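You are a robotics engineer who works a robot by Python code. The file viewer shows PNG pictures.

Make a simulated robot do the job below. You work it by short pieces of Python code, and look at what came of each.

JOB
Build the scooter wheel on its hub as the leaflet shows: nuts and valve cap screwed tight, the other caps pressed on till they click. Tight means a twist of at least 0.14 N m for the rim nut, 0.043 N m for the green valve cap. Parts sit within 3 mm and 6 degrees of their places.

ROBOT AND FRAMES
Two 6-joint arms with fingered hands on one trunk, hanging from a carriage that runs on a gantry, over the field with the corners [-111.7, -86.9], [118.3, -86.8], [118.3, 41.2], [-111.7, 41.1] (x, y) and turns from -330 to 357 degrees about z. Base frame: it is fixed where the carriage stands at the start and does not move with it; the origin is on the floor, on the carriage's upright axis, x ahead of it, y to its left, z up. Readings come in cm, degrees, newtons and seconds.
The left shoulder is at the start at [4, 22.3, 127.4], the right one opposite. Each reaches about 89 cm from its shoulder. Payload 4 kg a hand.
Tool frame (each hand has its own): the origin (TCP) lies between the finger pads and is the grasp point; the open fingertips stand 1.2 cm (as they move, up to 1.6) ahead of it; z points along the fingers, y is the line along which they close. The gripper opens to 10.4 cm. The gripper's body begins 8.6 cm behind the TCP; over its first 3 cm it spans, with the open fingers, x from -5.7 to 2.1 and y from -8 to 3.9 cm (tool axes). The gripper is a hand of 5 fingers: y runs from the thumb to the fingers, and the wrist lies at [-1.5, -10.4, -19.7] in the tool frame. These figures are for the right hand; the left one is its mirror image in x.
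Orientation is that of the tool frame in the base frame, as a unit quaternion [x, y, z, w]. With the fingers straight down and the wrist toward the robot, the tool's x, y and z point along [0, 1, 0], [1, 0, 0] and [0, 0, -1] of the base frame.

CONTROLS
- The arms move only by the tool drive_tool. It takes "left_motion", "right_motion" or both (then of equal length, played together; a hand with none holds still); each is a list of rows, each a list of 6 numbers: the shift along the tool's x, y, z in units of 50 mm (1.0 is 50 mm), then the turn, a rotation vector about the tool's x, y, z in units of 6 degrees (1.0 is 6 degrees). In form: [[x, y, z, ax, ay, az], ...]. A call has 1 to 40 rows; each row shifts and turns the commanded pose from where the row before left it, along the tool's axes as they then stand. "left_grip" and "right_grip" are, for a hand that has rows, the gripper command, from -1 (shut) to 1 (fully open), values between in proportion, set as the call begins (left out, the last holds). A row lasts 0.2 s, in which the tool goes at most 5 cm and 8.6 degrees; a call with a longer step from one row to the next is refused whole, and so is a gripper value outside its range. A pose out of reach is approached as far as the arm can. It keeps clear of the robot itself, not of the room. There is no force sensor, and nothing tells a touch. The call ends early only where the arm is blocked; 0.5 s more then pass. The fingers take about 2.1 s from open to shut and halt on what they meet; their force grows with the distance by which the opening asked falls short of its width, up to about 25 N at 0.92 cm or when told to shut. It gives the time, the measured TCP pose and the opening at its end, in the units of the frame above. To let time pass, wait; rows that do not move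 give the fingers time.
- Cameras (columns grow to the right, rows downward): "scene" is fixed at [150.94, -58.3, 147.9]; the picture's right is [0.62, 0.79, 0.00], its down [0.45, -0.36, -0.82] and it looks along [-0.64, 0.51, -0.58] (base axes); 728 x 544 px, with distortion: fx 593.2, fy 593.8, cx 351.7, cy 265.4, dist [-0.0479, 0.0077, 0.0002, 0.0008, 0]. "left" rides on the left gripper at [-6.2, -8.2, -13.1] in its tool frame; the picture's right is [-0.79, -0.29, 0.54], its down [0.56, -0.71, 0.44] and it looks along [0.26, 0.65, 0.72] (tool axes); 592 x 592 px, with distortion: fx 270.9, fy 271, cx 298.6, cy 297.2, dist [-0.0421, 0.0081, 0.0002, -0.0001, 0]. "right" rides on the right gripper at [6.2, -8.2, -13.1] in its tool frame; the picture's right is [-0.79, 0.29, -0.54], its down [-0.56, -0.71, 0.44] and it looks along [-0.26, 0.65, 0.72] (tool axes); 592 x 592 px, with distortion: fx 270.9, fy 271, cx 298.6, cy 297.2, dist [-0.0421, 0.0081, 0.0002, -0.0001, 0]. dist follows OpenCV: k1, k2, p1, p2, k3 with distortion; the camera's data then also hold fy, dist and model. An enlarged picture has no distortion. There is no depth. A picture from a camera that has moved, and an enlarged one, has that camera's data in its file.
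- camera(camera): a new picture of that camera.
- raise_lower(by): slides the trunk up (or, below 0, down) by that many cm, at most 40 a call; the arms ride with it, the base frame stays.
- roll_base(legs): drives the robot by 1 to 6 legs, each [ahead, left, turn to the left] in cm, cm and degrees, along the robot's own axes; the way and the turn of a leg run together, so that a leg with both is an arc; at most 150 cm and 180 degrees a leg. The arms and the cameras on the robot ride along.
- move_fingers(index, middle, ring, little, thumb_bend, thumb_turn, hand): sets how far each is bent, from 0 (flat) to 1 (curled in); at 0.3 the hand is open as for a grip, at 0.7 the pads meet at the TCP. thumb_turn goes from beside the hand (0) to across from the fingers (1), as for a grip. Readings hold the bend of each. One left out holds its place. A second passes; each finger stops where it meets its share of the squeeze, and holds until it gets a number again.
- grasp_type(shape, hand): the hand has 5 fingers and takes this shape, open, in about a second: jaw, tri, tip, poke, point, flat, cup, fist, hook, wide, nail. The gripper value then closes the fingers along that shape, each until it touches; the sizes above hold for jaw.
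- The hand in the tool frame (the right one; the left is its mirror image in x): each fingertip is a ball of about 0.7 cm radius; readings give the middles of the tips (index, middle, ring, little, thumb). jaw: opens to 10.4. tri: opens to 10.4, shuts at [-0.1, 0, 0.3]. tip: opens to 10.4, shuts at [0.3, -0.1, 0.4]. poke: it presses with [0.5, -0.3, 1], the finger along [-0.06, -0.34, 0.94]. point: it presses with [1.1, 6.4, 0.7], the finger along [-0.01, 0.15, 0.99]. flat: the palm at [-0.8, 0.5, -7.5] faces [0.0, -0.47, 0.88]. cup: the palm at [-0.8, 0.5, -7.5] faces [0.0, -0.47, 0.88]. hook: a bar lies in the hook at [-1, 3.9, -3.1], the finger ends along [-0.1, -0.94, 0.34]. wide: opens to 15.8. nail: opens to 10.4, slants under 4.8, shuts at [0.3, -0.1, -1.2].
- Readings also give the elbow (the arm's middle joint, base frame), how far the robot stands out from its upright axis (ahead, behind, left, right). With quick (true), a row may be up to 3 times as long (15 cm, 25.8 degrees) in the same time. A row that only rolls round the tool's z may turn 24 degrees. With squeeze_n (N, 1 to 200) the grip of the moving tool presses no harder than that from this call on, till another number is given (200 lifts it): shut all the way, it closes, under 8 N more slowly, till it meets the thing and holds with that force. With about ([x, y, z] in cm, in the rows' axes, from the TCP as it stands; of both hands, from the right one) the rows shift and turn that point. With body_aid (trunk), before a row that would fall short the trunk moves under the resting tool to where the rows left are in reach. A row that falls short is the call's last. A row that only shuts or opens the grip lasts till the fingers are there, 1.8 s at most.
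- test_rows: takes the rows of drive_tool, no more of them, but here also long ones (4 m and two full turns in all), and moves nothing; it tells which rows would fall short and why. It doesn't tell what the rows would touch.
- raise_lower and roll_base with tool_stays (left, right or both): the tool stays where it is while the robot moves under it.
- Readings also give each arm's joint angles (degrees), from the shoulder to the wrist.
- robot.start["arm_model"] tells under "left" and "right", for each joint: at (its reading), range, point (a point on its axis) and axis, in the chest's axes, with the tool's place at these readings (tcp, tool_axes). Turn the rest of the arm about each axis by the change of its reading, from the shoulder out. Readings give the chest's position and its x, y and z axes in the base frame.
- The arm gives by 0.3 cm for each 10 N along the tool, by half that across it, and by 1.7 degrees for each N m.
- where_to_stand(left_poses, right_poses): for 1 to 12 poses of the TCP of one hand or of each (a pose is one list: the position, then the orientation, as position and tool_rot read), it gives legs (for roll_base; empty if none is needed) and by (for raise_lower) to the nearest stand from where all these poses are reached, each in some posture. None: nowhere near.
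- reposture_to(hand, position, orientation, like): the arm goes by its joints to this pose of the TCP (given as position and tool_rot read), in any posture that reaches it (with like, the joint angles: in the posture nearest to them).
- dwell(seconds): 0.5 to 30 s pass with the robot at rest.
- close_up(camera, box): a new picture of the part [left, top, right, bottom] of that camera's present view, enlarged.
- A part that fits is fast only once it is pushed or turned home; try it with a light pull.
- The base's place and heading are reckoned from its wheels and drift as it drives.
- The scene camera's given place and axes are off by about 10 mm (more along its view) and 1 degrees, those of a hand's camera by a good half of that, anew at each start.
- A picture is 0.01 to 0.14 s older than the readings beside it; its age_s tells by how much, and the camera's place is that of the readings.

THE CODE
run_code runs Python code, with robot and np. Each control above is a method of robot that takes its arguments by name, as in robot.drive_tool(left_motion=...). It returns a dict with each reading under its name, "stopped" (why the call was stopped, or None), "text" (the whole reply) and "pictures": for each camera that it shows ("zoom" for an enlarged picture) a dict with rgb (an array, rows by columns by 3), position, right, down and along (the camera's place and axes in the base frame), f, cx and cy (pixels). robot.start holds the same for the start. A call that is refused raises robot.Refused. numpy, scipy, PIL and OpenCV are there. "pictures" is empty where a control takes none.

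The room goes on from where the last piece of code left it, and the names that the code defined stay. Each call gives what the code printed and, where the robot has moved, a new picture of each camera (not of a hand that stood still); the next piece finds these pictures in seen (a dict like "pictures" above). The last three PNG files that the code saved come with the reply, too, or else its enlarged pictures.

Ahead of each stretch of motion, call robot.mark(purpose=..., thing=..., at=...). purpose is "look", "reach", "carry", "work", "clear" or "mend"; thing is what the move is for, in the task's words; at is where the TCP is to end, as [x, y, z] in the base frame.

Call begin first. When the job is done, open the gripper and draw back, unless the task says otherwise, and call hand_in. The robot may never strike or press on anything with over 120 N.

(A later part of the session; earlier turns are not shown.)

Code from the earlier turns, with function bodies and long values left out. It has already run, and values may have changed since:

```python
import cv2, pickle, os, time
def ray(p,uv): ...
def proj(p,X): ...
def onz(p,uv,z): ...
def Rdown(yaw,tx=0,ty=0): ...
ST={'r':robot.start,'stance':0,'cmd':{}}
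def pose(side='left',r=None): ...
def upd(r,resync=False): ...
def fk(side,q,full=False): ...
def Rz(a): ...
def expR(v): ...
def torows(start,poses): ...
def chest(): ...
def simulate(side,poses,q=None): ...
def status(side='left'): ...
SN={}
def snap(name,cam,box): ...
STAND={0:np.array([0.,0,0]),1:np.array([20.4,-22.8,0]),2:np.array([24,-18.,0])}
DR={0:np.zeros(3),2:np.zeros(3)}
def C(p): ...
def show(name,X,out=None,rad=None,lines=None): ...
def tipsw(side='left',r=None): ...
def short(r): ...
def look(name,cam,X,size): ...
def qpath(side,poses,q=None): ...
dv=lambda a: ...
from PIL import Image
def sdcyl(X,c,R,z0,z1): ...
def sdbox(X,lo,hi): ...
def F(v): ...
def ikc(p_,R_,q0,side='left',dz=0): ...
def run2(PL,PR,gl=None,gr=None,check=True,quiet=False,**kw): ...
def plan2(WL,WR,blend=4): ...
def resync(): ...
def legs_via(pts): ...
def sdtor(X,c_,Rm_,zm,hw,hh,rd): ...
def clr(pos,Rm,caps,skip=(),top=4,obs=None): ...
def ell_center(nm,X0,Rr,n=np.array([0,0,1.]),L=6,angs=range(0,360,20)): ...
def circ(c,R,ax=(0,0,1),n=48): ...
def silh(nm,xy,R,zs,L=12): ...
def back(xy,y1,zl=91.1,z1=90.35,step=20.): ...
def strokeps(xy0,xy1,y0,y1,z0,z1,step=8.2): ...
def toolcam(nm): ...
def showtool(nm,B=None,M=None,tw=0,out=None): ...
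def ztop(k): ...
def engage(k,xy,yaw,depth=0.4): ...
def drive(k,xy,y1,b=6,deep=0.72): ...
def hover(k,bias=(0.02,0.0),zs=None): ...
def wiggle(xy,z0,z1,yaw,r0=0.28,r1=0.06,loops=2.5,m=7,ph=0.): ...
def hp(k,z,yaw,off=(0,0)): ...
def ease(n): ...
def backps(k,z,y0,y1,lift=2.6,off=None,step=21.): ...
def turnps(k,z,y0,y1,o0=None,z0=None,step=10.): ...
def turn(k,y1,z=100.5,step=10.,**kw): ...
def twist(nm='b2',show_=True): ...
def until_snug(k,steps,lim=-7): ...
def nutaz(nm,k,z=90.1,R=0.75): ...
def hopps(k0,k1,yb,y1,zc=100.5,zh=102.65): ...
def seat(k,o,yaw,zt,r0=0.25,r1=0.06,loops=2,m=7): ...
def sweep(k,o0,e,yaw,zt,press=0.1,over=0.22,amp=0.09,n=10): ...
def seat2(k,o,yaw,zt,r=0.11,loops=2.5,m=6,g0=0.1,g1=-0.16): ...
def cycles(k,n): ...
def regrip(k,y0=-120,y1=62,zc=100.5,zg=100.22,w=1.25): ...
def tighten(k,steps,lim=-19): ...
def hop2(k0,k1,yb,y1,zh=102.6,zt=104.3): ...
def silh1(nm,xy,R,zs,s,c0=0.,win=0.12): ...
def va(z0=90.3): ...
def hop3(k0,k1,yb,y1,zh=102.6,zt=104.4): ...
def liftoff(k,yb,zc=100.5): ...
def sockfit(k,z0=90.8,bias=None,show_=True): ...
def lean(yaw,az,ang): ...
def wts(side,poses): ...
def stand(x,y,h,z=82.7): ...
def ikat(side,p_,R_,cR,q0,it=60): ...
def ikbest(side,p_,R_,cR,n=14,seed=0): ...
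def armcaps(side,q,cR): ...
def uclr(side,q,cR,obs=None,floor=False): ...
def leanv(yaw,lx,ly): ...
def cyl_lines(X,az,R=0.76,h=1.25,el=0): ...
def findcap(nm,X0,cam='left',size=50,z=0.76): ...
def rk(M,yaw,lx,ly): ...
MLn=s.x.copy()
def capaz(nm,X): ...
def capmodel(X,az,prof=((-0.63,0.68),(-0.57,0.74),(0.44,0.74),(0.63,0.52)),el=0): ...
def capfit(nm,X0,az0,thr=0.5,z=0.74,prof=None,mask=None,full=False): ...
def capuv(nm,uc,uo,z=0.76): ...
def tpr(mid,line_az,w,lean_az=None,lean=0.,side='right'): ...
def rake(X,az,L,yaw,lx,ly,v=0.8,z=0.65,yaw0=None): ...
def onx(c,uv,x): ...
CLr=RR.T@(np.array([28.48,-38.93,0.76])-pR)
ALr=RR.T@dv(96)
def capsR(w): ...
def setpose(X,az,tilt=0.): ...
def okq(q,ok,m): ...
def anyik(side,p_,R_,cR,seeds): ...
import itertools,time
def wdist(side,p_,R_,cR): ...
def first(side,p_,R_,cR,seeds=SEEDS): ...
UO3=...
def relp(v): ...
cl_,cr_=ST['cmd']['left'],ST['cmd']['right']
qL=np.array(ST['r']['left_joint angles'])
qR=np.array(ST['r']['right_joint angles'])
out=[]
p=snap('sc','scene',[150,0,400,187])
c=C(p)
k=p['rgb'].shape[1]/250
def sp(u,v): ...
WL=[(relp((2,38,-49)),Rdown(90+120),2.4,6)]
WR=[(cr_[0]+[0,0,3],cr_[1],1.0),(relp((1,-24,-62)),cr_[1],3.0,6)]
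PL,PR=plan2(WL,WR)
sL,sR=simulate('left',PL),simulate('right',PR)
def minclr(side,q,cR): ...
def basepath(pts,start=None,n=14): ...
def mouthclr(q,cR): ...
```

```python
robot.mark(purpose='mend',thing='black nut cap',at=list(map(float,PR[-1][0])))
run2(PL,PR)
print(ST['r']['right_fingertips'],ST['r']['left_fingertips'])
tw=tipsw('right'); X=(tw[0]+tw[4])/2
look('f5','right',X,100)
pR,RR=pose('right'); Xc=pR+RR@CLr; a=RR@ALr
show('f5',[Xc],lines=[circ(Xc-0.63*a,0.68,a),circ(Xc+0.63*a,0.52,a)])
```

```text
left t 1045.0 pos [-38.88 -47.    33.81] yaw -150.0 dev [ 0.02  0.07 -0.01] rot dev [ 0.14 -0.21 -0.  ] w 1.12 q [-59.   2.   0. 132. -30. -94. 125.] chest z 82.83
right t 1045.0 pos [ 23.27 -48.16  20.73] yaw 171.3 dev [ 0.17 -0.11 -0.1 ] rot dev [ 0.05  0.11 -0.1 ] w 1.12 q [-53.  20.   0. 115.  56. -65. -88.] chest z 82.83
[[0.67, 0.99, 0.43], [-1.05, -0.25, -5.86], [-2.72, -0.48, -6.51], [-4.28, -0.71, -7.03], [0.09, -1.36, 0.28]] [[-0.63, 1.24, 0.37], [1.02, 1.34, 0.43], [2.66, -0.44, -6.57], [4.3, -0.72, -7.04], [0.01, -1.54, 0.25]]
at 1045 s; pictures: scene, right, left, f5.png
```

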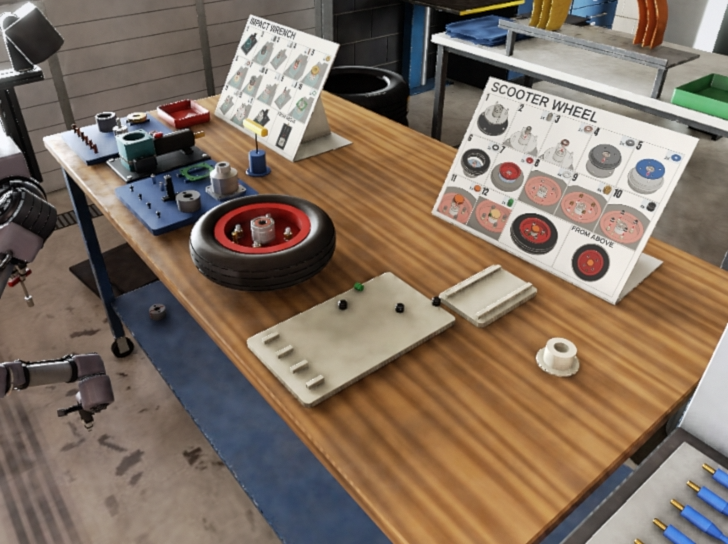

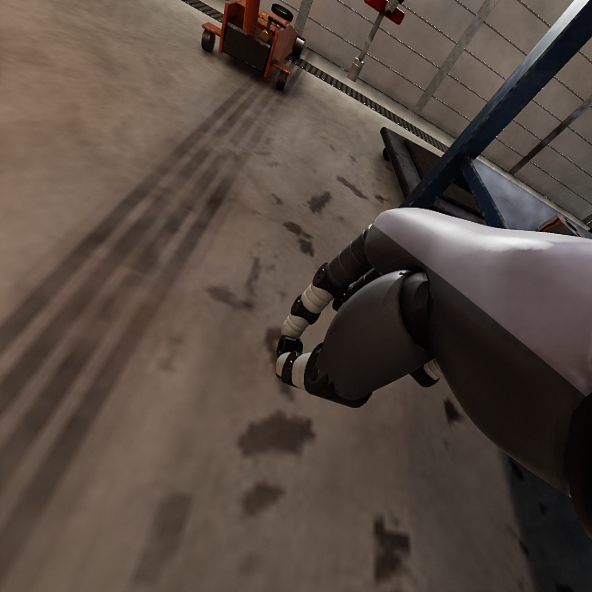

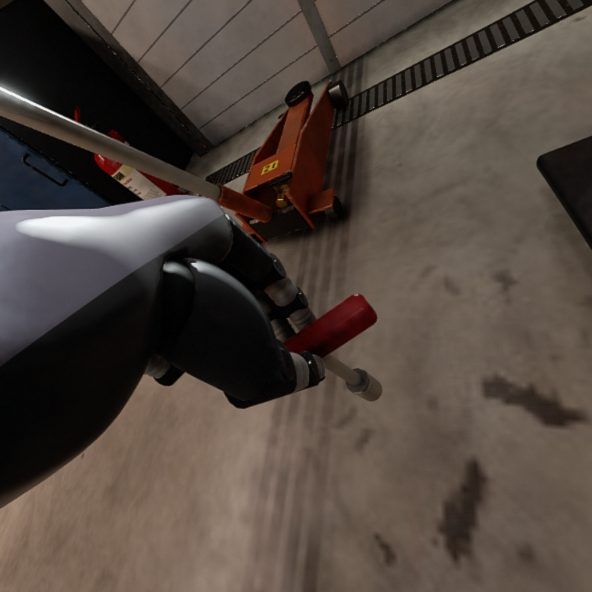

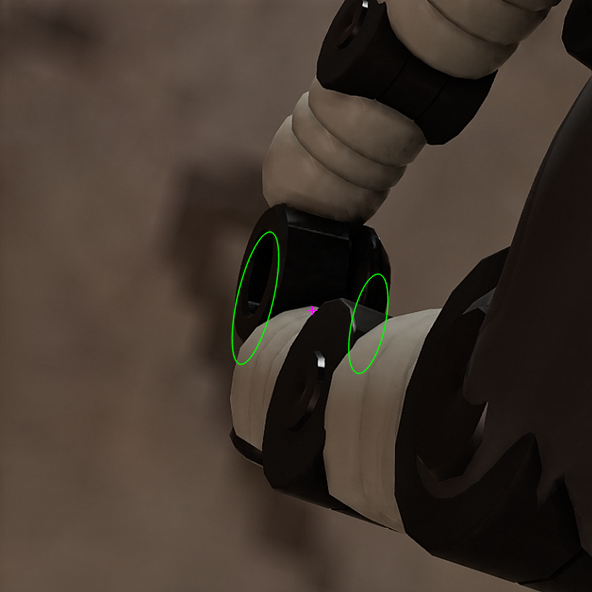

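```python
robot.mark(purpose='mend',thing='black nut cap',at=[23.2,-48.1,100.3])
for by in (40,39.5):
    r=robot.raise_lower(by=by); upd(r); print(r['text'][:160].replace('\n',' | '),r['chest position'],r['right_grip_width'],r['left_grip_width'])
    if r.get('stopped'): break
resync(); status('left'); status('right')
```

```text
clock: 1050.4 | left_position: [-38.81, -47.03, 73.85] | left_tool_rot: [0.866, -0.5, 0.001, -0.002] | left_grip_width: 1.07 | left_shape: tri | left_bend: [0.65, 0.66, 1 [-1.0, -49.13, 122.64] 1.12 1.07
clock: 1055.8 | left_position: [-38.84, -46.92, 113.21] | left_tool_rot: [0.866, -0.5, 0.001, -0.002] | left_grip_width: 1.2 | left_shape: tri | left_bend: [0.66, 0.65, 1 [-0.99, -49.1, 162.08] 1.06 1.2
left t 1055.8 pos [-38.84 -46.92 113.21] yaw -150.0 dev [-0.02  0.09 -0.11] rot dev [ 0.12 -0.23  0.04] w 1.2 q [-59.   2.   0. 132. -30. -94. 125.] chest z 162.08
right t 1055.8 pos [ 23.12 -48.13 100.24] yaw 171.3 dev [ 0.   -0.06 -0.02] rot dev [-0.01  0.2  -0.09] w 1.06 q [-53.  20.   0. 116.  56. -65. -88.] chest z 162.08
at 1056 s; pictures: scene, right, left
```

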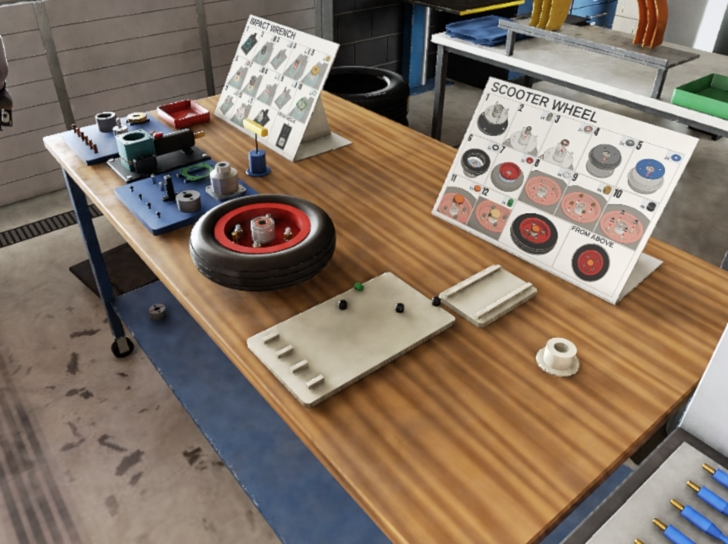

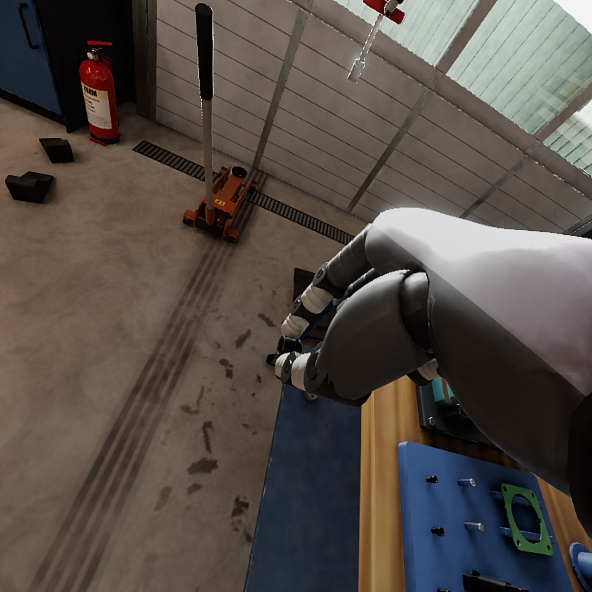

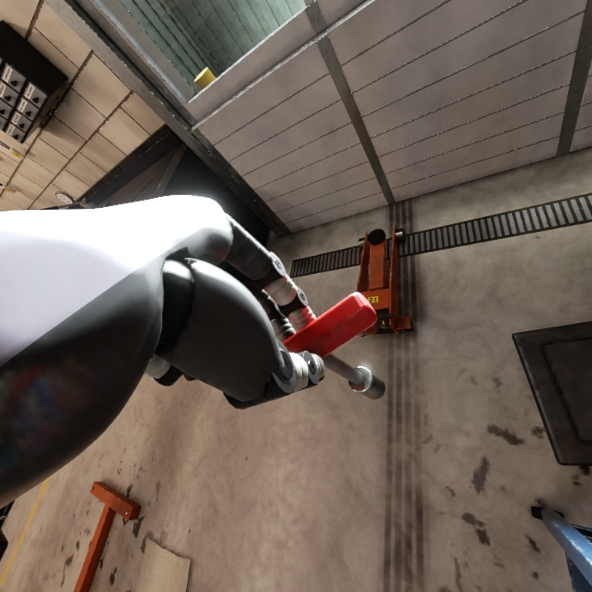

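```python
tw=tipsw('right'); X=(tw[0]+tw[4])/2
look('f6','right',X,100); print(ST['r']['right_fingertips'])
pts_=[(-4,-22,-15),(30,-20,-15),(56,-14,-5)]; print(legs_via(pts_))
```

```text
[[0.67, 0.99, 0.43], [-0.96, -0.45, -5.42], [-2.71, -0.66, -6.27], [-4.26, -0.86, -6.73], [-0.05, -1.42, 0.34]]
[[16.30240131466202, 26.946489832866945, -105.02291831058292], [32.32384000362328, 10.731699186063842, 0.0], [24.594316700332783, 10.436941069499728, 10.0]]
at 1056 s; pictures: f6.png
```

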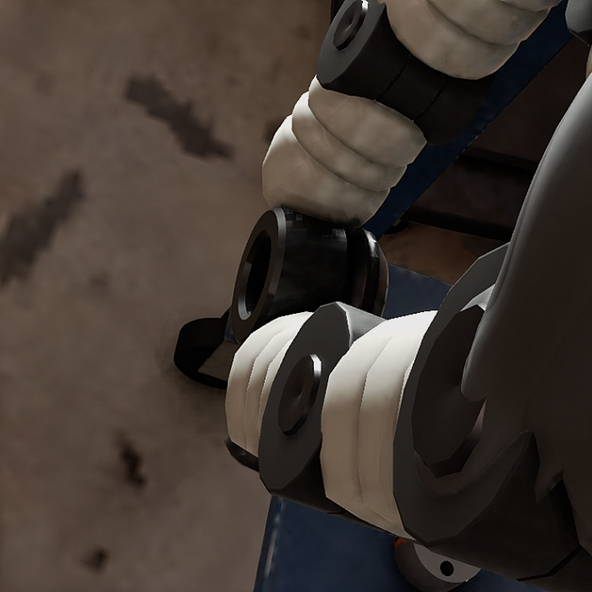

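```python
robot.mark(purpose='carry',thing='T-handle',at=[61.3,23.7,113.2])
r=robot.roll_base(legs=legs_via(pts_)); upd(r); print(r['text'][:100], r['robot x, y, heading'],r['chest position']); resync()
ST['stance']=18; STAND[18]=np.r_[r['chest position'][:2],0]; DR[18]=np.zeros(3)
status('left'); status('right')
```

```text
clock: 1064.6
left_position: [62.53, 22.2, 113.17]
left_tool_rot: [-0.204, 0.979, 0.0, -0.001]
left_ [55.97, -15.25, -6.5] [56.19, -15.26, 162.13]
left t 1064.6 pos [ 62.53  22.2  113.17] yaw 113.5 dev [ 0.    0.08 -0.13] rot dev [-0.08 -0.04  0.06] w 0.95 q [-59.   2.   0. 132. -30. -94. 124.] chest z 162.13
right t 1064.6 pos [ 54.45 -39.33 100.21] yaw 74.7 dev [-0.   -0.01 -0.02] rot dev [ 0.09 -0.02 -0.09] w 0.71 q [-53.  20.   0. 116.  56. -65. -88.] chest z 162.13
at 1065 s; pictures: scene, right, left
```

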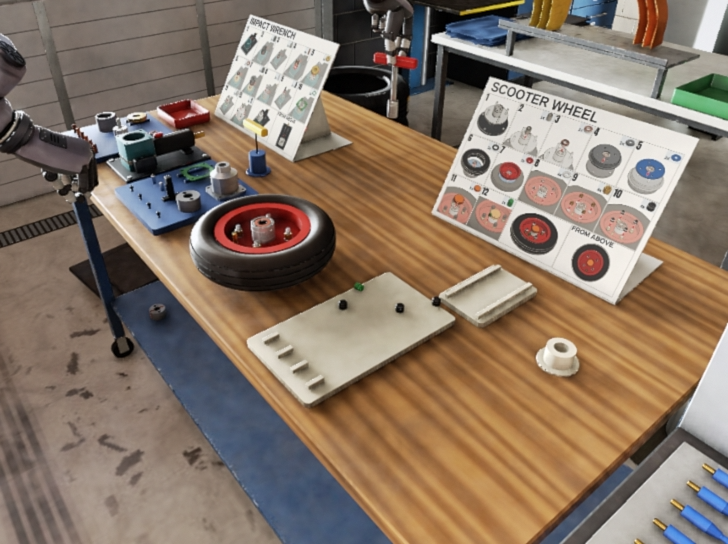

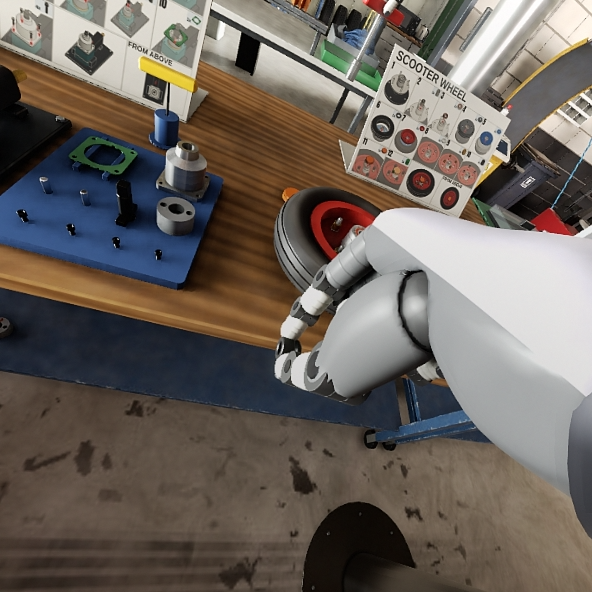

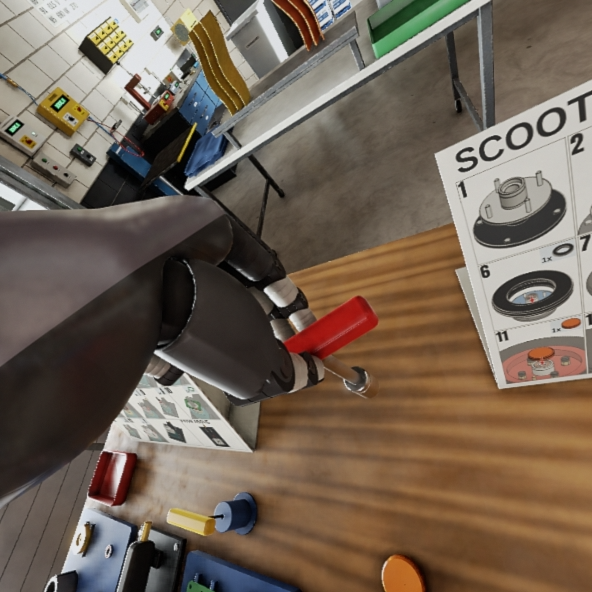

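```python
print(ST['r']['right_fingertips'],ST['r']['left_fingertips'])
tw=tipsw('right'); X=(tw[0]+tw[4])/2
look('f7','right',X,100)
p=snap('f8','right',[0,0,592,592]); c=C(p); k=p['rgb'].shape[1]/592; print(p['rgb'].shape)
print(seen['right'].keys())
cam=seen['right']; 
print(onz(cam,np.array([360,565.]),0))
twist('f9')
```

```text
[[0.55, 0.96, 0.45], [-0.93, -0.43, -5.51], [-2.68, -0.64, -6.22], [-4.23, -0.88, -6.77], [-0.05, -1.42, 0.34]] [[-0.63, 1.24, 0.37], [1.02, 1.34, 0.43], [2.66, -0.44, -6.57], [4.3, -0.72, -7.04], [0.09, -1.53, 0.42]]
(592, 592, 3)
dict_keys(['position', 'right', 'down', 'along', 'f', 'cx', 'cy', 'fy', 'dist', 'model', 'age_s', 'rgb'])
[122.62 -67.05   0.  ]
twist 1 dy -0.34 score 2.09
at 1065 s; pictures: f7.png, f8.png, f9.png
```

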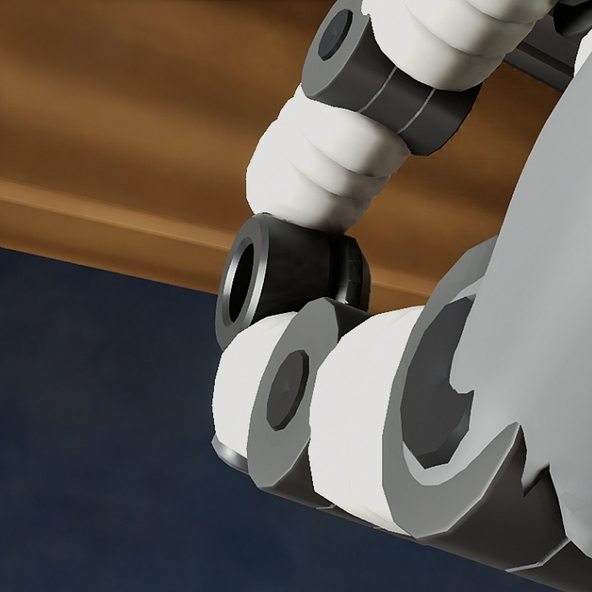

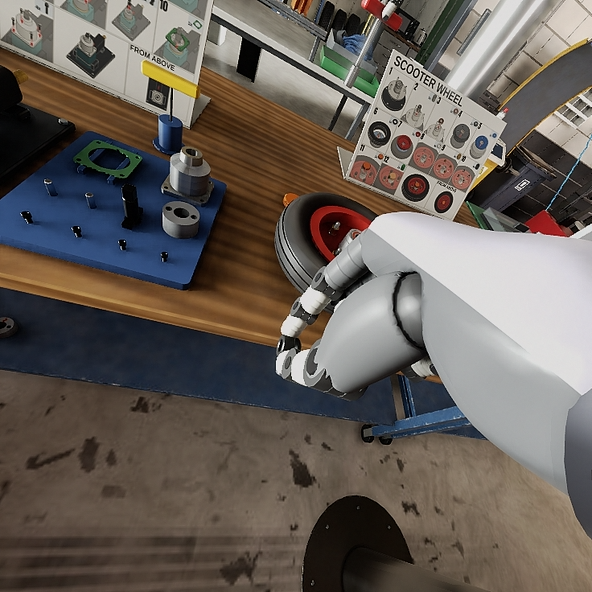

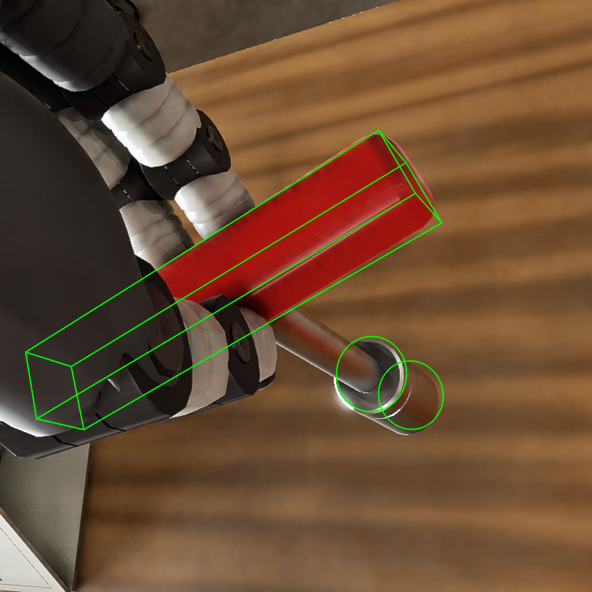

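```python
c=toolcam('f7'); T=np.array(ST['r']['right_fingertips'])[[0,4]]; print(T.mean(0))
d=ray(c,np.array([240,283.])); d=np.ravel(d[1] if isinstance(d,tuple) else d); print(d)
best=[]
for t in np.arange(14,19,0.02):
    Xo=c['position']+t*d; Xm=Xo+ALr*0.55; v=Xm-T.mean(0); v-=ALr*(v@ALr); best.append((np.linalg.norm(v),t,Xo))
_,t,Xo=min(best,key=lambda a:a[0]); print(t,Xo,_, 'open end below the tips line',(T.mean(0)-Xo)@ALr)
CL2=Xo+0.63*ALr; print(CLr,CL2)
im=SN['f7']['rgb'].copy()
for h,R_ in ((-0.63,0.42),(-0.63,0.66),(-0.55,0.74),(0.44,0.74),(0.63,0.52)):
    cv2.polylines(im,[np.round(proj(c,circ(CL2+h*ALr,R_,ALr))*16).astype(np.int32)],False,(0,255,0),1,cv2.LINE_AA,4)
Image.fromarray(im).save('f7o.png')
```

```text
[ 0.25 -0.23  0.4 ]
[-0.3   0.48  0.82]
16.639999999999944 [ 0.84 -0.4   0.51] 0.00818439922900561 open end below the tips line 0.6259077712333918
[ 0.16 -0.21  0.45] [ 0.24 -0.23  0.4 ]
at 1065 s; pictures: f7o.png
```

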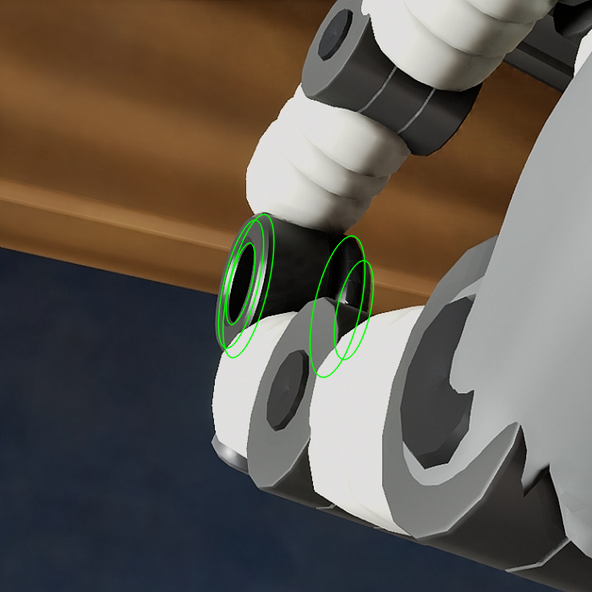

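```python
CLr=CL2.copy()
UO3['leaf1']=('b',(71,24,82),(117,31,96)); UO3['leaf1b']=('b',(71,31,82),(117,47,109.5)); UO3['holder']=('c',np.array([117.24,8.22]),2.6,82,85.2)
def setpose2(X,az,tilt,roll=5):
    p_,R_=setpose(X,az,tilt); R2=expR(-np.radians(roll)*dv(az))@R_; return np.array(X,float)-R2@CLr,R2
c0,Rc0=chest(); h0=np.degrees(np.arctan2(Rc0[1,0],Rc0[0,0]))
for X,az,tl in [((94,-18,83.92),30,20),((94,-17,83.92),30,18),((91,-18,83.92),30,18),((92,-17,83.92),25,17),((92,-17,83.92),25,15),((95,-16,83.92),25,15)]:
  for zc in (142,140):
    g_=setpose2(X,az,tl); cR=stand(c0[0],c0[1],h0,zc); q,ok,m=ikat('right',*g_,cR,np.array((0,0,0,70,65,-70,-150.)))
    print(X,az,tl,zc,q.round(),ok,clr(*g_,capsR(2.2),top=4), 'tips z',[(g_[0]+g_[1]@t)[2].round(2) for t in T])
for zc in (142,140):
  cR=stand(c0[0],c0[1],h0,zc)
  print([ikat('left',np.array([117.27,8.4,z]),Rdown(90),cR,np.array((30,10,0,50,-30,-88,105.)))[0].round() for z in (94.2,98.5,100)])
```

```text
(94, -18, 83.92) 30 20 142 [ -11.  -11.    0.   91.   63.  -70. -159.] True [(0.12, 'tray', 'th'), (0.89, 'rib91', 'th'), (0.96, 'rib95', 'th'), (1.12, 'table', 'th')] tips z [np.float64(83.8), np.float64(84.04)]
(94, -18, 83.92) 30 20 140 [ -13.  -13.    0.   96.   61.  -72. -156.] True [(0.12, 'tray', 'th'), (0.89, 'rib91', 'th'), (0.96, 'rib95', 'th'), (1.12, 'table', 'th')] tips z [np.float64(83.8), np.float64(84.04)]
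(94, -17, 83.92) 30 18 142 [ -11.  -12.    0.   90.   64.  -70. -162.] True [(0.12, 'tray', 'th'), (0.92, 'rib91', 'th'), (1.06, 'table', 'cam'), (1.63, 'rib95', 'th')] tips z [np.float64(83.8), np.float64(84.03)]
(94, -17, 83.92) 30 18 140 [ -13.  -13.    0.   95.   62.  -72. -159.] True [(0.12, 'tray', 'th'), (0.92, 'rib91', 'th'), (1.06, 'table', 'cam'), (1.63, 'rib95', 'th')] tips z [np.float64(83.8), np.float64(84.03)]
(91, -18, 83.92) 30 18 142 [ -16.  -11.    0.   94.   66.  -70. -163.] True [(0.12, 'tray', 'th'), (0.51, 'rib91', 'th'), (1.12, 'table', 'th'), (1.19, 'rib87', 'th')] tips z [np.float64(83.8), np.float64(84.03)]
(91, -18, 83.92) 30 18 140 [ -17.  -12.    0.   99.   64.  -72. -160.] True [(0.12, 'tray', 'th'), (0.51, 'rib91', 'th'), (1.12, 'table', 'th'), (1.19, 'rib87', 'th')] tips z [np.float64(83.8), np.float64(84.03)]
(92, -17, 83.92) 25 17 142 [ -17.  -13.    0.   94.   65.  -65. -164.] True [(0.11, 'tray', 'th'), (0.15, 'table', 'cam'), (0.99, 'rib91', 'th'), (1.35, 'rib87', 'th')] tips z [np.float64(83.8), np.float64(84.03)]
(92, -17, 83.92) 25 17 140 [ -18.  -15.    0.   98.   63.  -67. -161.] True [(0.11, 'tray', 'th'), (0.15, 'table', 'cam'), (0.99, 'rib91', 'th'), (1.35, 'rib87', 'th')] tips z [np.float64(83.8), np.float64(84.03)]
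(92, -17, 83.92) 25 15 142 [ -17.  -12.    0.   92.   69.  -65. -167.] True [(-0.22, 'table', 'cam'), (0.11, 'tray', 'th'), (0.89, 'rib91', 'th'), (1.15, 'rib87', 'th')] tips z [np.float64(83.8), np.float64(84.03)]
(92, -17, 83.92) 25 15 140 [ -18.  -14.    0.   97.   66.  -67. -164.] True [(-0.22, 'table', 'cam'), (0.11, 'tray', 'th'), (0.89, 'rib91', 'th'), (1.15, 'rib87', 'th')] tips z [np.float64(83.8), np.float64(84.03)]
(95, -16, 83.92) 25 15 142 [ -12.  -14.    0.   88.   67.  -64. -166.] True [(-0.92, 'table', 'cam'), (0.11, 'tray', 'th'), (1.16, 'rib91', 'th'), (2.01, 'rib95', 'th')] tips z [np.float64(83.8), np.float64(84.03)]
(95, -16, 83.92) 25 15 140 [ -14.  -15.    0.   93.   64.  -66. -163.] True [(-0.92, 'table', 'cam'), (0.11, 'tray', 'th'), (1.16, 'rib91', 'th'), (2.01, 'rib95', 'th')] tips z [np.float64(83.8), np.float64(84.03)]
[array([ 36.,  -7.,   0.,  48., -42., -92., 103.]), array([ 36.,  -8.,   0.,  56., -43., -98.,  97.]), array([  37.,   -8.,    0.,   58.,  -43., -100.,   96.])]
[array([ 36.,  -8.,   0.,  52., -43., -95., 100.]), array([  37.,   -8.,    0.,   59.,  -44., -101.,   95.]), array([  37.,   -8.,    0.,   61.,  -44., -103.,   94.])]
at 1065 s; pictures: none, as the robot has not moved
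```

```python
for X,az,tl in [((93,-18,83.92),38,20),((92,-18,83.92),38,20),((93,-18.5,83.92),42,20),((93,-18.5,83.92),36,19)]:
  for zc in (143,141):
    g_=setpose2(X,az,tl,2); cR=stand(c0[0],c0[1],h0,zc); q,ok,m=ikat('right',*g_,cR,np.array((0,0,0,70,65,-70,-150.)))
    print(X,az,tl,zc,q.round(),ok,clr(*g_,capsR(2.2),top=4), 'tips z',[float((g_[0]+g_[1]@t)[2].round(2)) for t in T])
SET3=setpose2((93,-18.3,83.92),38,20,2); DZ=20.0
cl_,cr_=ST['cmd']['left'],ST['cmd']['right']
HL=(np.array([117.27,8.4,99.0]),Rdown(90))
hr=SET3[0]+[0,0,2.5]
WL=[(np.array([80,16,117.5]),Rdown(104),4.2,6),(HL[0]+[0,0,DZ],HL[1],4.0,6)]
WR=[(hr+[0,0,DZ],SET3[1],3.2,6.5)]
PL,PR=plan2(WL,WR,blend=10); sL,sR=simulate('left',PL),simulate('right',PR); print(len(PL),sL,sR)
QL,QR=qpath('left',PL),qpath('right',PR)
for a,b in zip(QL,QR): print(a[0].round(),b[0].round(),minclr('left',a[0],chest()),mouthclr(a[0],chest()),minclr('right',b[0],chest()))
for z in (152,146,142): print(z,minclr('left',QL[-1][0],stand(c0[0],c0[1],h0,z)),mouthclr(QL[-1][0],stand(c0[0],c0[1],h0,z)),uclr('right',QR[-1][0],stand(c0[0],c0[1],h0,z),UO3))
print(robot.test_rows(left_motion=torows(cl_,PL),right_motion=torows(cr_,PR))['text'][:300])
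```

```text
(93, -18, 83.92) 38 20 143 [  -7.   -8.    0.   85.   67.  -78. -161.] True [(0.03, 'tray', 'th'), (0.59, 'rib91', 'th'), (1.03, 'table', 'th'), (1.18, 'rib95', 'th')] tips z [83.86, 83.97]
(93, -18, 83.92) 38 20 141 [  -9.   -9.    0.   90.   66.  -79. -157.] True [(0.03, 'tray', 'th'), (0.59, 'rib91', 'th'), (1.03, 'table', 'th'), (1.18, 'rib95', 'th')] tips z [83.86, 83.97]
(92, -18, 83.92) 38 20 143 [  -9.   -8.    0.   87.   67.  -78. -161.] True [(0.03, 'tray', 'th'), (0.32, 'rib91', 'th'), (1.03, 'table', 'th'), (1.99, 'rib95', 'th')] tips z [83.86, 83.97]
(92, -18, 83.92) 38 20 141 [ -10.   -9.    0.   92.   66.  -79. -158.] True [(0.03, 'tray', 'th'), (0.32, 'rib91', 'th'), (1.03, 'table', 'th'), (1.99, 'rib95', 'th')] tips z [83.86, 83.97]
(93, -18.5, 83.92) 42 20 143 [  -5.   -7.    0.   83.   68.  -81. -162.] True [(0.03, 'tray', 'th'), (0.74, 'rib91', 'th'), (0.77, 'rib95', 'th'), (1.03, 'table', 'th')] tips z [83.86, 83.97]
(93, -18.5, 83.92) 42 20 141 [  -6.   -7.    0.   88.   67.  -83. -158.] True [(0.03, 'tray', 'th'), (0.74, 'rib91', 'th'), (0.77, 'rib95', 'th'), (1.03, 'table', 'th')] tips z [83.86, 83.97]
(93, -18.5, 83.92) 36 19 143 [  -8.   -7.    0.   85.   69.  -76. -162.] True [(0.03, 'tray', 'th'), (0.44, 'rib91', 'th'), (1.02, 'rib95', 'th'), (1.03, 'table', 'th')] tips z [83.86, 83.97]
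(93, -18.5, 83.92) 36 19 141 [ -10.   -8.    0.   91.   68.  -77. -158.] True [(0.03, 'tray', 'th'), (0.44, 'rib91', 'th'), (1.02, 'rib95', 'th'), (1.03, 'table', 'th')] tips z [83.86, 83.97]
16 {'ok': True, 'margin': np.float64(4.9), 'jump': np.float64(10.0), 'elbow_z': 128, 'q': array([ 36.,  -8.,   0.,  56., -43., -99.,  97.])} {'ok': True, 'margin': np.float64(13.9), 'jump': np.float64(5.2), 'elbow_z': 128, 'q': array([ -10.,   -9.,    0.,   94.,   65.,  -80., -155.])}
[-55.  -0.   0. 132. -32. -96. 121.] [-52.  19.   0. 117.  56. -66. -90.] (10.3, 'idx', 'leaf1b') (8.2, 'leaf1') (14.4, 'idx', 'kit')
[ -48.   -3.    0.  132.  -36. -100.  113.] [-50.  17.   0. 118.  56. -67. -93.] (9.9, 'idx', 'leaf1b') (7.2, 'leaf1') (13.8, 'idx', 'tyre')
[ -41.   -6.    0.  132.  -40. -103.  106.] [-48.  14.   0. 119.  56. -69. -97.] (11.0, 'idx', 'leaf1b') (8.0, 'leaf1') (12.4, 'idx', 'tyre')
[ -33.   -9.    0.  130.  -44. -105.  101.] [ -46.   12.    0.  119.   56.  -70. -102.] (12.4, 'idx', 'leaf1b') (9.4, 'leaf1') (11.4, 'idx', 'tyre')
[ -26.  -10.    0.  127.  -47. -107.   96.] [ -44.    9.    0.  119.   56.  -71. -106.] (13.7, 'idx', 'leaf1b') (10.6, 'leaf1') (10.9, 'idx', 'tyre')
[ -20.  -11.    0.  123.  -49. -109.   93.] [ -41.    7.    0.  119.   56.  -73. -110.] (14.8, 'idx', 'leaf1b') (11.6, 'leaf1') (10.7, 'idx', 'tyre')
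[ -13.  -11.    0.  119.  -50. -110.   91.] [ -39.    5.    0.  118.   57.  -74. -114.] (15.7, 'idx', 'leaf1b') (12.4, 'leaf1') (10.8, 'idx', 'tyre')
[  -7.  -11.    0.  114.  -50. -110.   90.] [ -36.    2.    0.  117.   57.  -75. -119.] (16.4, 'idx', 'leaf1b') (13.1, 'leaf1') (11.1, 'idx', 'tyre')
[  -2.  -10.    0.  108.  -50. -110.   89.] [ -33.    0.    0.  115.   58.  -77. -123.] (17.2, 'idx', 'leaf1b') (13.7, 'leaf1') (11.5, 'idx', 'tyre')
[   4.  -10.    0.  102.  -49. -110.   90.] [ -30.   -2.    0.  113.   59.  -78. -128.] (17.9, 'idx', 'leaf1b') (14.4, 'leaf1') (12.0, 'idx', 'tyre')
[   9.  -10.    0.   96.  -48. -109.   90.] [ -26.   -3.    0.  111.   60.  -78. -133.] (18.6, 'idx', 'leaf1b') (15.0, 'leaf1') (12.6, 'idx', 'tyre')
[  15.   -9.    0.   89.  -47. -108.   91.] [ -23.   -5.    0.  108.   61.  -79. -137.] (19.3, 'idx', 'leaf1b') (15.7, 'leaf1') (13.4, 'idx', 'tyre')
[  21.   -9.    0.   81.  -46. -106.   92.] [ -19.   -6.    0.  105.   62.  -80. -142.] (20.1, 'idx', 'leaf1b') (16.4, 'leaf1') (14.4, 'idx', 'tyre')
[  27.   -9.    0.   72.  -45. -104.   94.] [ -16.   -7.    0.  101.   63.  -80. -147.] (20.8, 'idx', 'leaf1b') (17.1, 'leaf1') (15.6, 'idx', 'tyre')
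[  33.   -8.    0.   62.  -44. -101.   96.] [ -12.   -8.    0.   96.   65.  -80. -152.] (21.5, 'idx', 'leaf1b') (17.7, 'leaf1') (16.8, 'idx', 'tyre')
[ 36.  -8.   0.  56. -43. -99.  97.] [ -10.   -9.    0.   94.   65.  -80. -155.] (21.9, 'idx', 'leaf1b') (18.1, 'leaf1') (17.4, 'idx', 'tyre')
152 (18.3, 'idx', 'leaf1') (10.7, 'holder') {'top': (12.4, 'cam'), 'kit': (17.9, 'upper'), 'tyre': (8.9, 'idx'), 'leaf1': (40.0, 'idx'), 'leaf2': (49.3, 'upper'), 'tray': (12.5, 'th'), 'leg': (73.6, 'upper'), 'shelf': (68.4, 'cam'), 'pillar': (29.6, 'fore'), 'leaf2b': (51.9, 'upper'), 'leaf1b': (46.9, 'mid'), 'holder': (34.2, 'idx')}
146 (14.5, 'idx', 'leaf1') (4.7, 'holder') {'top': (7.0, 'cam'), 'kit': (12.8, 'upper'), 'tyre': (4.9, 'idx'), 'leaf1': (39.9, 'mid'), 'leaf2': (47.3, 'upper'), 'tray': (6.5, 'th'), 'leg': (70.9, 'upper'), 'shelf': (62.5, 'cam'), 'pillar': (29.6, 'fore'), 'leaf2b': (51.4, 'upper'), 'leaf1b': (46.9, 'mid'), 'holder': (32.7, 'idx')}
142 (12.6, 'mid', 'leaf1') (0.7, 'holder') {'top': (3.5, 'th'), 'kit': (9.7, 'upper'), 'tyre': (4.3, 'idx'), 'leaf1': (39.9, 'mid'), 'leaf2': (46.3, 'upper'), 'tray': (2.5, 'th'), 'leg': (69.4, 'upper'), 'shelf': (58.5, 'cam'), 'pillar': (29.6, 'fore'), 'leaf2b': (51.3, 'upper'), 'leaf1b': (46.9, 'mid'), 'holder': (32.4, 'idx')}
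every row is in reach
left fingertips at the last pose, as now bent (base frame): [[118.0, 9.7, 118.6], [116.3, 9.7, 118.6], [114.6, 7.9, 125.6], [113.0, 7.7, 126.0], [117.2, 6.9, 118.6]]
right fingertips at the last pose, as now bent (base frame): [[92.3, -17.3, 106.3], [89.7, -21.4, 110.4], [90.2,
at 1065 s; pictures: scene
```

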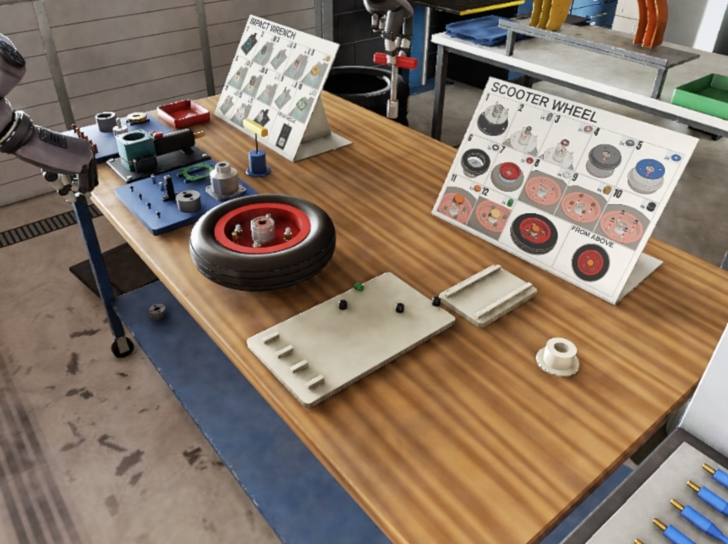

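```python
robot.mark(purpose='carry',thing='T-handle',at=[117.27,8.4,99.0])
r=run2(PL,PR)
if not r.get('stopped') and not short(r):
    r=robot.raise_lower(by=-20); upd(r); resync(); status('left'); status('right')
look('h1','scene',[117.24,8.22,86.5],90)
look('h2','left',[117.24,8.22,85.5],90)
look('h3','scene',[93,-18.3,85],90)
```

```text
left t 1068.3 pos [117.3    8.37 119.  ] yaw 90.0 dev [ 0.03 -0.03  0.  ] rot dev [-0.11  0.    0.  ] w 1.17 q [ 36.  -8.   0.  56. -43. -99.  97.] chest z 162.13
right t 1068.3 pos [ 92.8  -18.37 106.86] yaw 120.5 dev [ 0.07 -0.09 -0.01] rot dev [-0.06 -0.09  0.01] w 0.77 q [  -9.   -9.    0.   94.   66.  -80. -155.] chest z 162.13
left t 1071.4 pos [117.27   8.31  99.04] yaw 90.0 dev [-0.01 -0.01  0.04] rot dev [-0.11 -0.11  0.01] w 1.25 q [ 36.  -8.   0.  56. -43. -99.  97.] chest z 142.19
right t 1071.4 pos [ 92.8  -18.29  87.02] yaw 120.3 dev [-0.01  0.03  0.17] rot dev [ 0.12  0.07 -0.09] w 0.78 q [  -9.   -9.    0.   94.   65.  -80. -155.] chest z 142.19
at 1071 s; pictures: scene, right, left, h1.png, h2.png, h3.png
```

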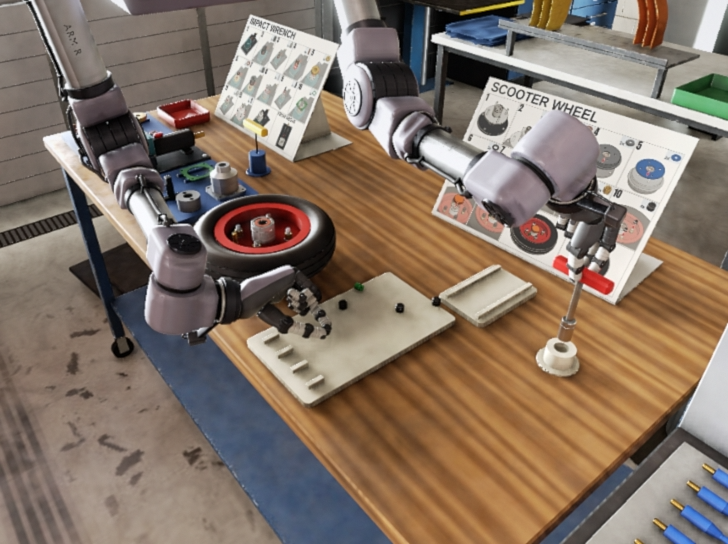

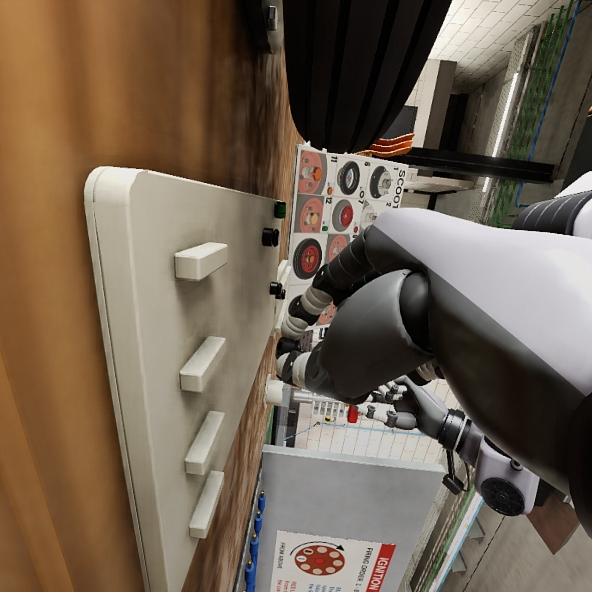

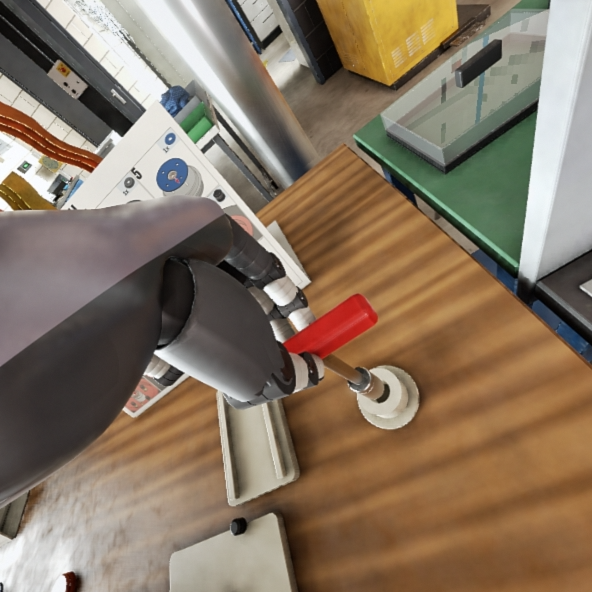

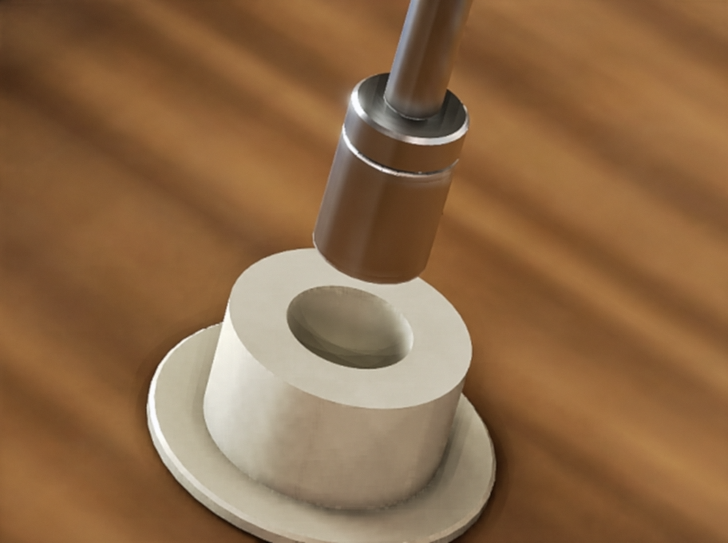

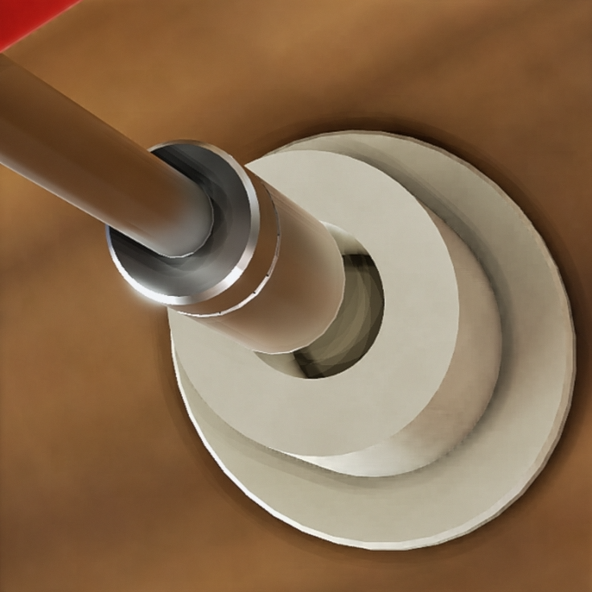

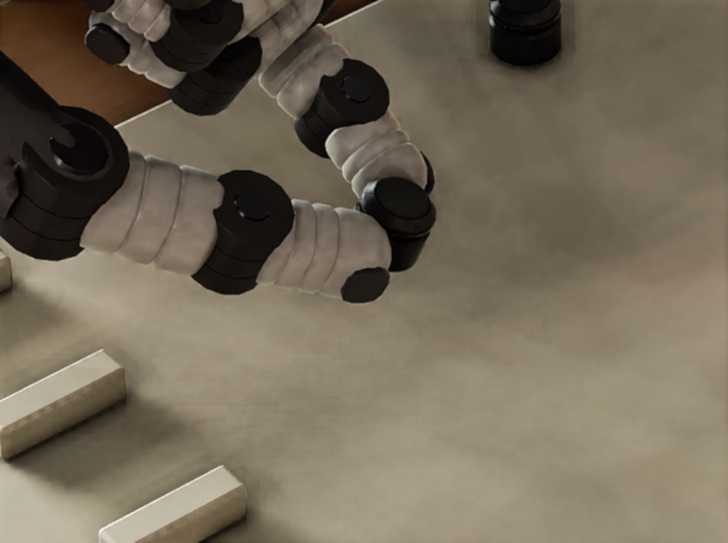

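```python
pL,RL=pose('left'); Mw=pL+RL@np.array(MLn); print(Mw)
Hc=np.array([117.24,8.22,85.1]); up=np.array([0,0,1.])
for nm in ('h1','h2'): show(nm,[Hc,Mw],out=nm+'o',lines=[circ(Hc,2.25,up),circ(Hc,1.17,up),circ(Mw,1.02,up),circ(Mw+[0,0,3.3],1.02,up)])
```

```text
[117.33   8.07  87.16]
at 1071 s; pictures: h1o.png, h2o.png
```

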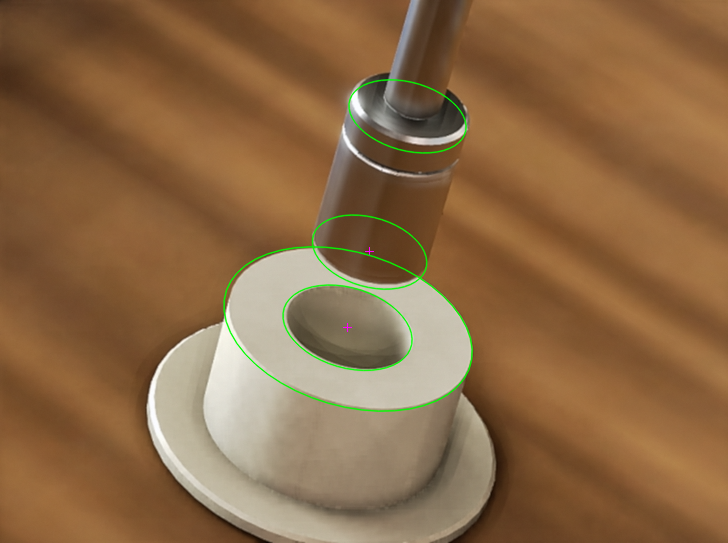

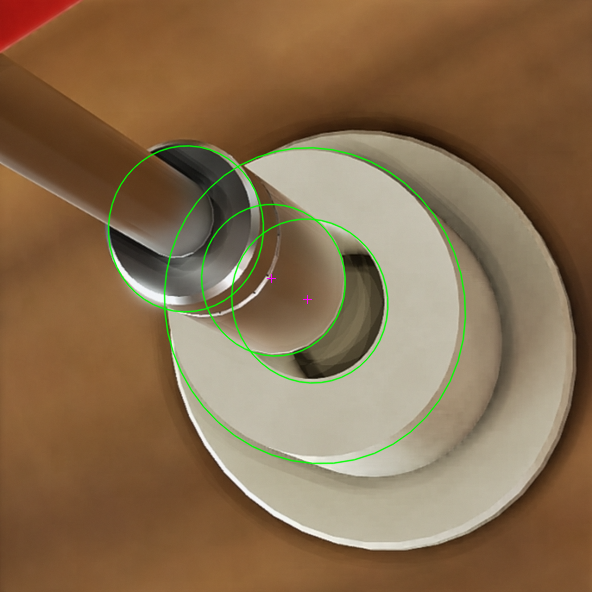

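```python
def holderfit(n1,n2,Mw):
    H1,e1=ell_center(n1,Hc,2.19,L=8); H2,e2=ell_center(n2,Hc,2.19,L=8,angs=range(-100,120,12)); print('holder',H1.round(3),e1,H2.round(3),e2)
    u1,o1=silh(n1,Mw,1.02,Mw[2]+np.linspace(0.4,1.6,8)); u2,o2=silh(n2,Mw,1.02,Mw[2]+np.linspace(0.4,1.6,8))
    d=np.linalg.solve(np.array([u1[:2],u2[:2]]),[o1+u1@(Mw-H1),o2+u2@(Mw-H2)]); print('socket - bore',d.round(3)); return d
d=holderfit('h1','h2',Mw)
print(silh('h1',Mw,1.02,Mw[2]+np.linspace(2.5,3.0,4)),silh('h2',Mw,1.02,Mw[2]+np.linspace(2.5,3.0,4)))
```

```text
holder [117.27   8.25  85.1 ] 0.6612914751837002 [117.23   8.26  85.1 ] 0.3426780036054802
h1 u [0.9  0.44 0.  ] edges -1.040 1.020 centre -0.010 half 1.030
h2 u [0.83 0.56 0.  ] edges -0.955 1.055 centre 0.050 half 1.005
socket - bore [-0.21  0.35]
h1 u [0.9  0.44 0.  ] edges -1.025 0.835 centre -0.095 half 0.930
h2 u [0.83 0.56 0.  ] edges -0.820 0.960 centre 0.070 half 0.890
(array([0.9 , 0.44, 0.  ]), np.float64(-0.09499999999999975)) (array([0.83, 0.56, 0.  ]), np.float64(0.07000000000000028))
at 1071 s; pictures: none, as the robot has not moved
```

```python
look('h4','right',[117.24,8.22,86.3],96)
u3,o3=silh('h4',Mw,1.02,Mw[2]+np.linspace(0.4,1.6,8)); u3,oh=silh('h4',Hc,2.19,np.linspace(83.6,84.8,8))
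print('socket - bore along',u3,o3+u3@(Mw-Hc)-oh)
show('h4',[Hc,Mw],out='h4o',lines=[circ(Hc,2.19,up),circ(Mw,1.02,up),circ(Mw+[0,0,3.3],1.02,up)])
```

```text
h4 u [ 0.78 -0.62  0.  ] edges -1.135 0.925 centre -0.105 half 1.030
h4 u [ 0.78 -0.62  0.  ] edges -2.335 2.070 centre -0.132 half 2.203
socket - bore along [ 0.78 -0.62  0.  ] 0.1960281023914384
at 1071 s; pictures: h4.png, h4o.png
```

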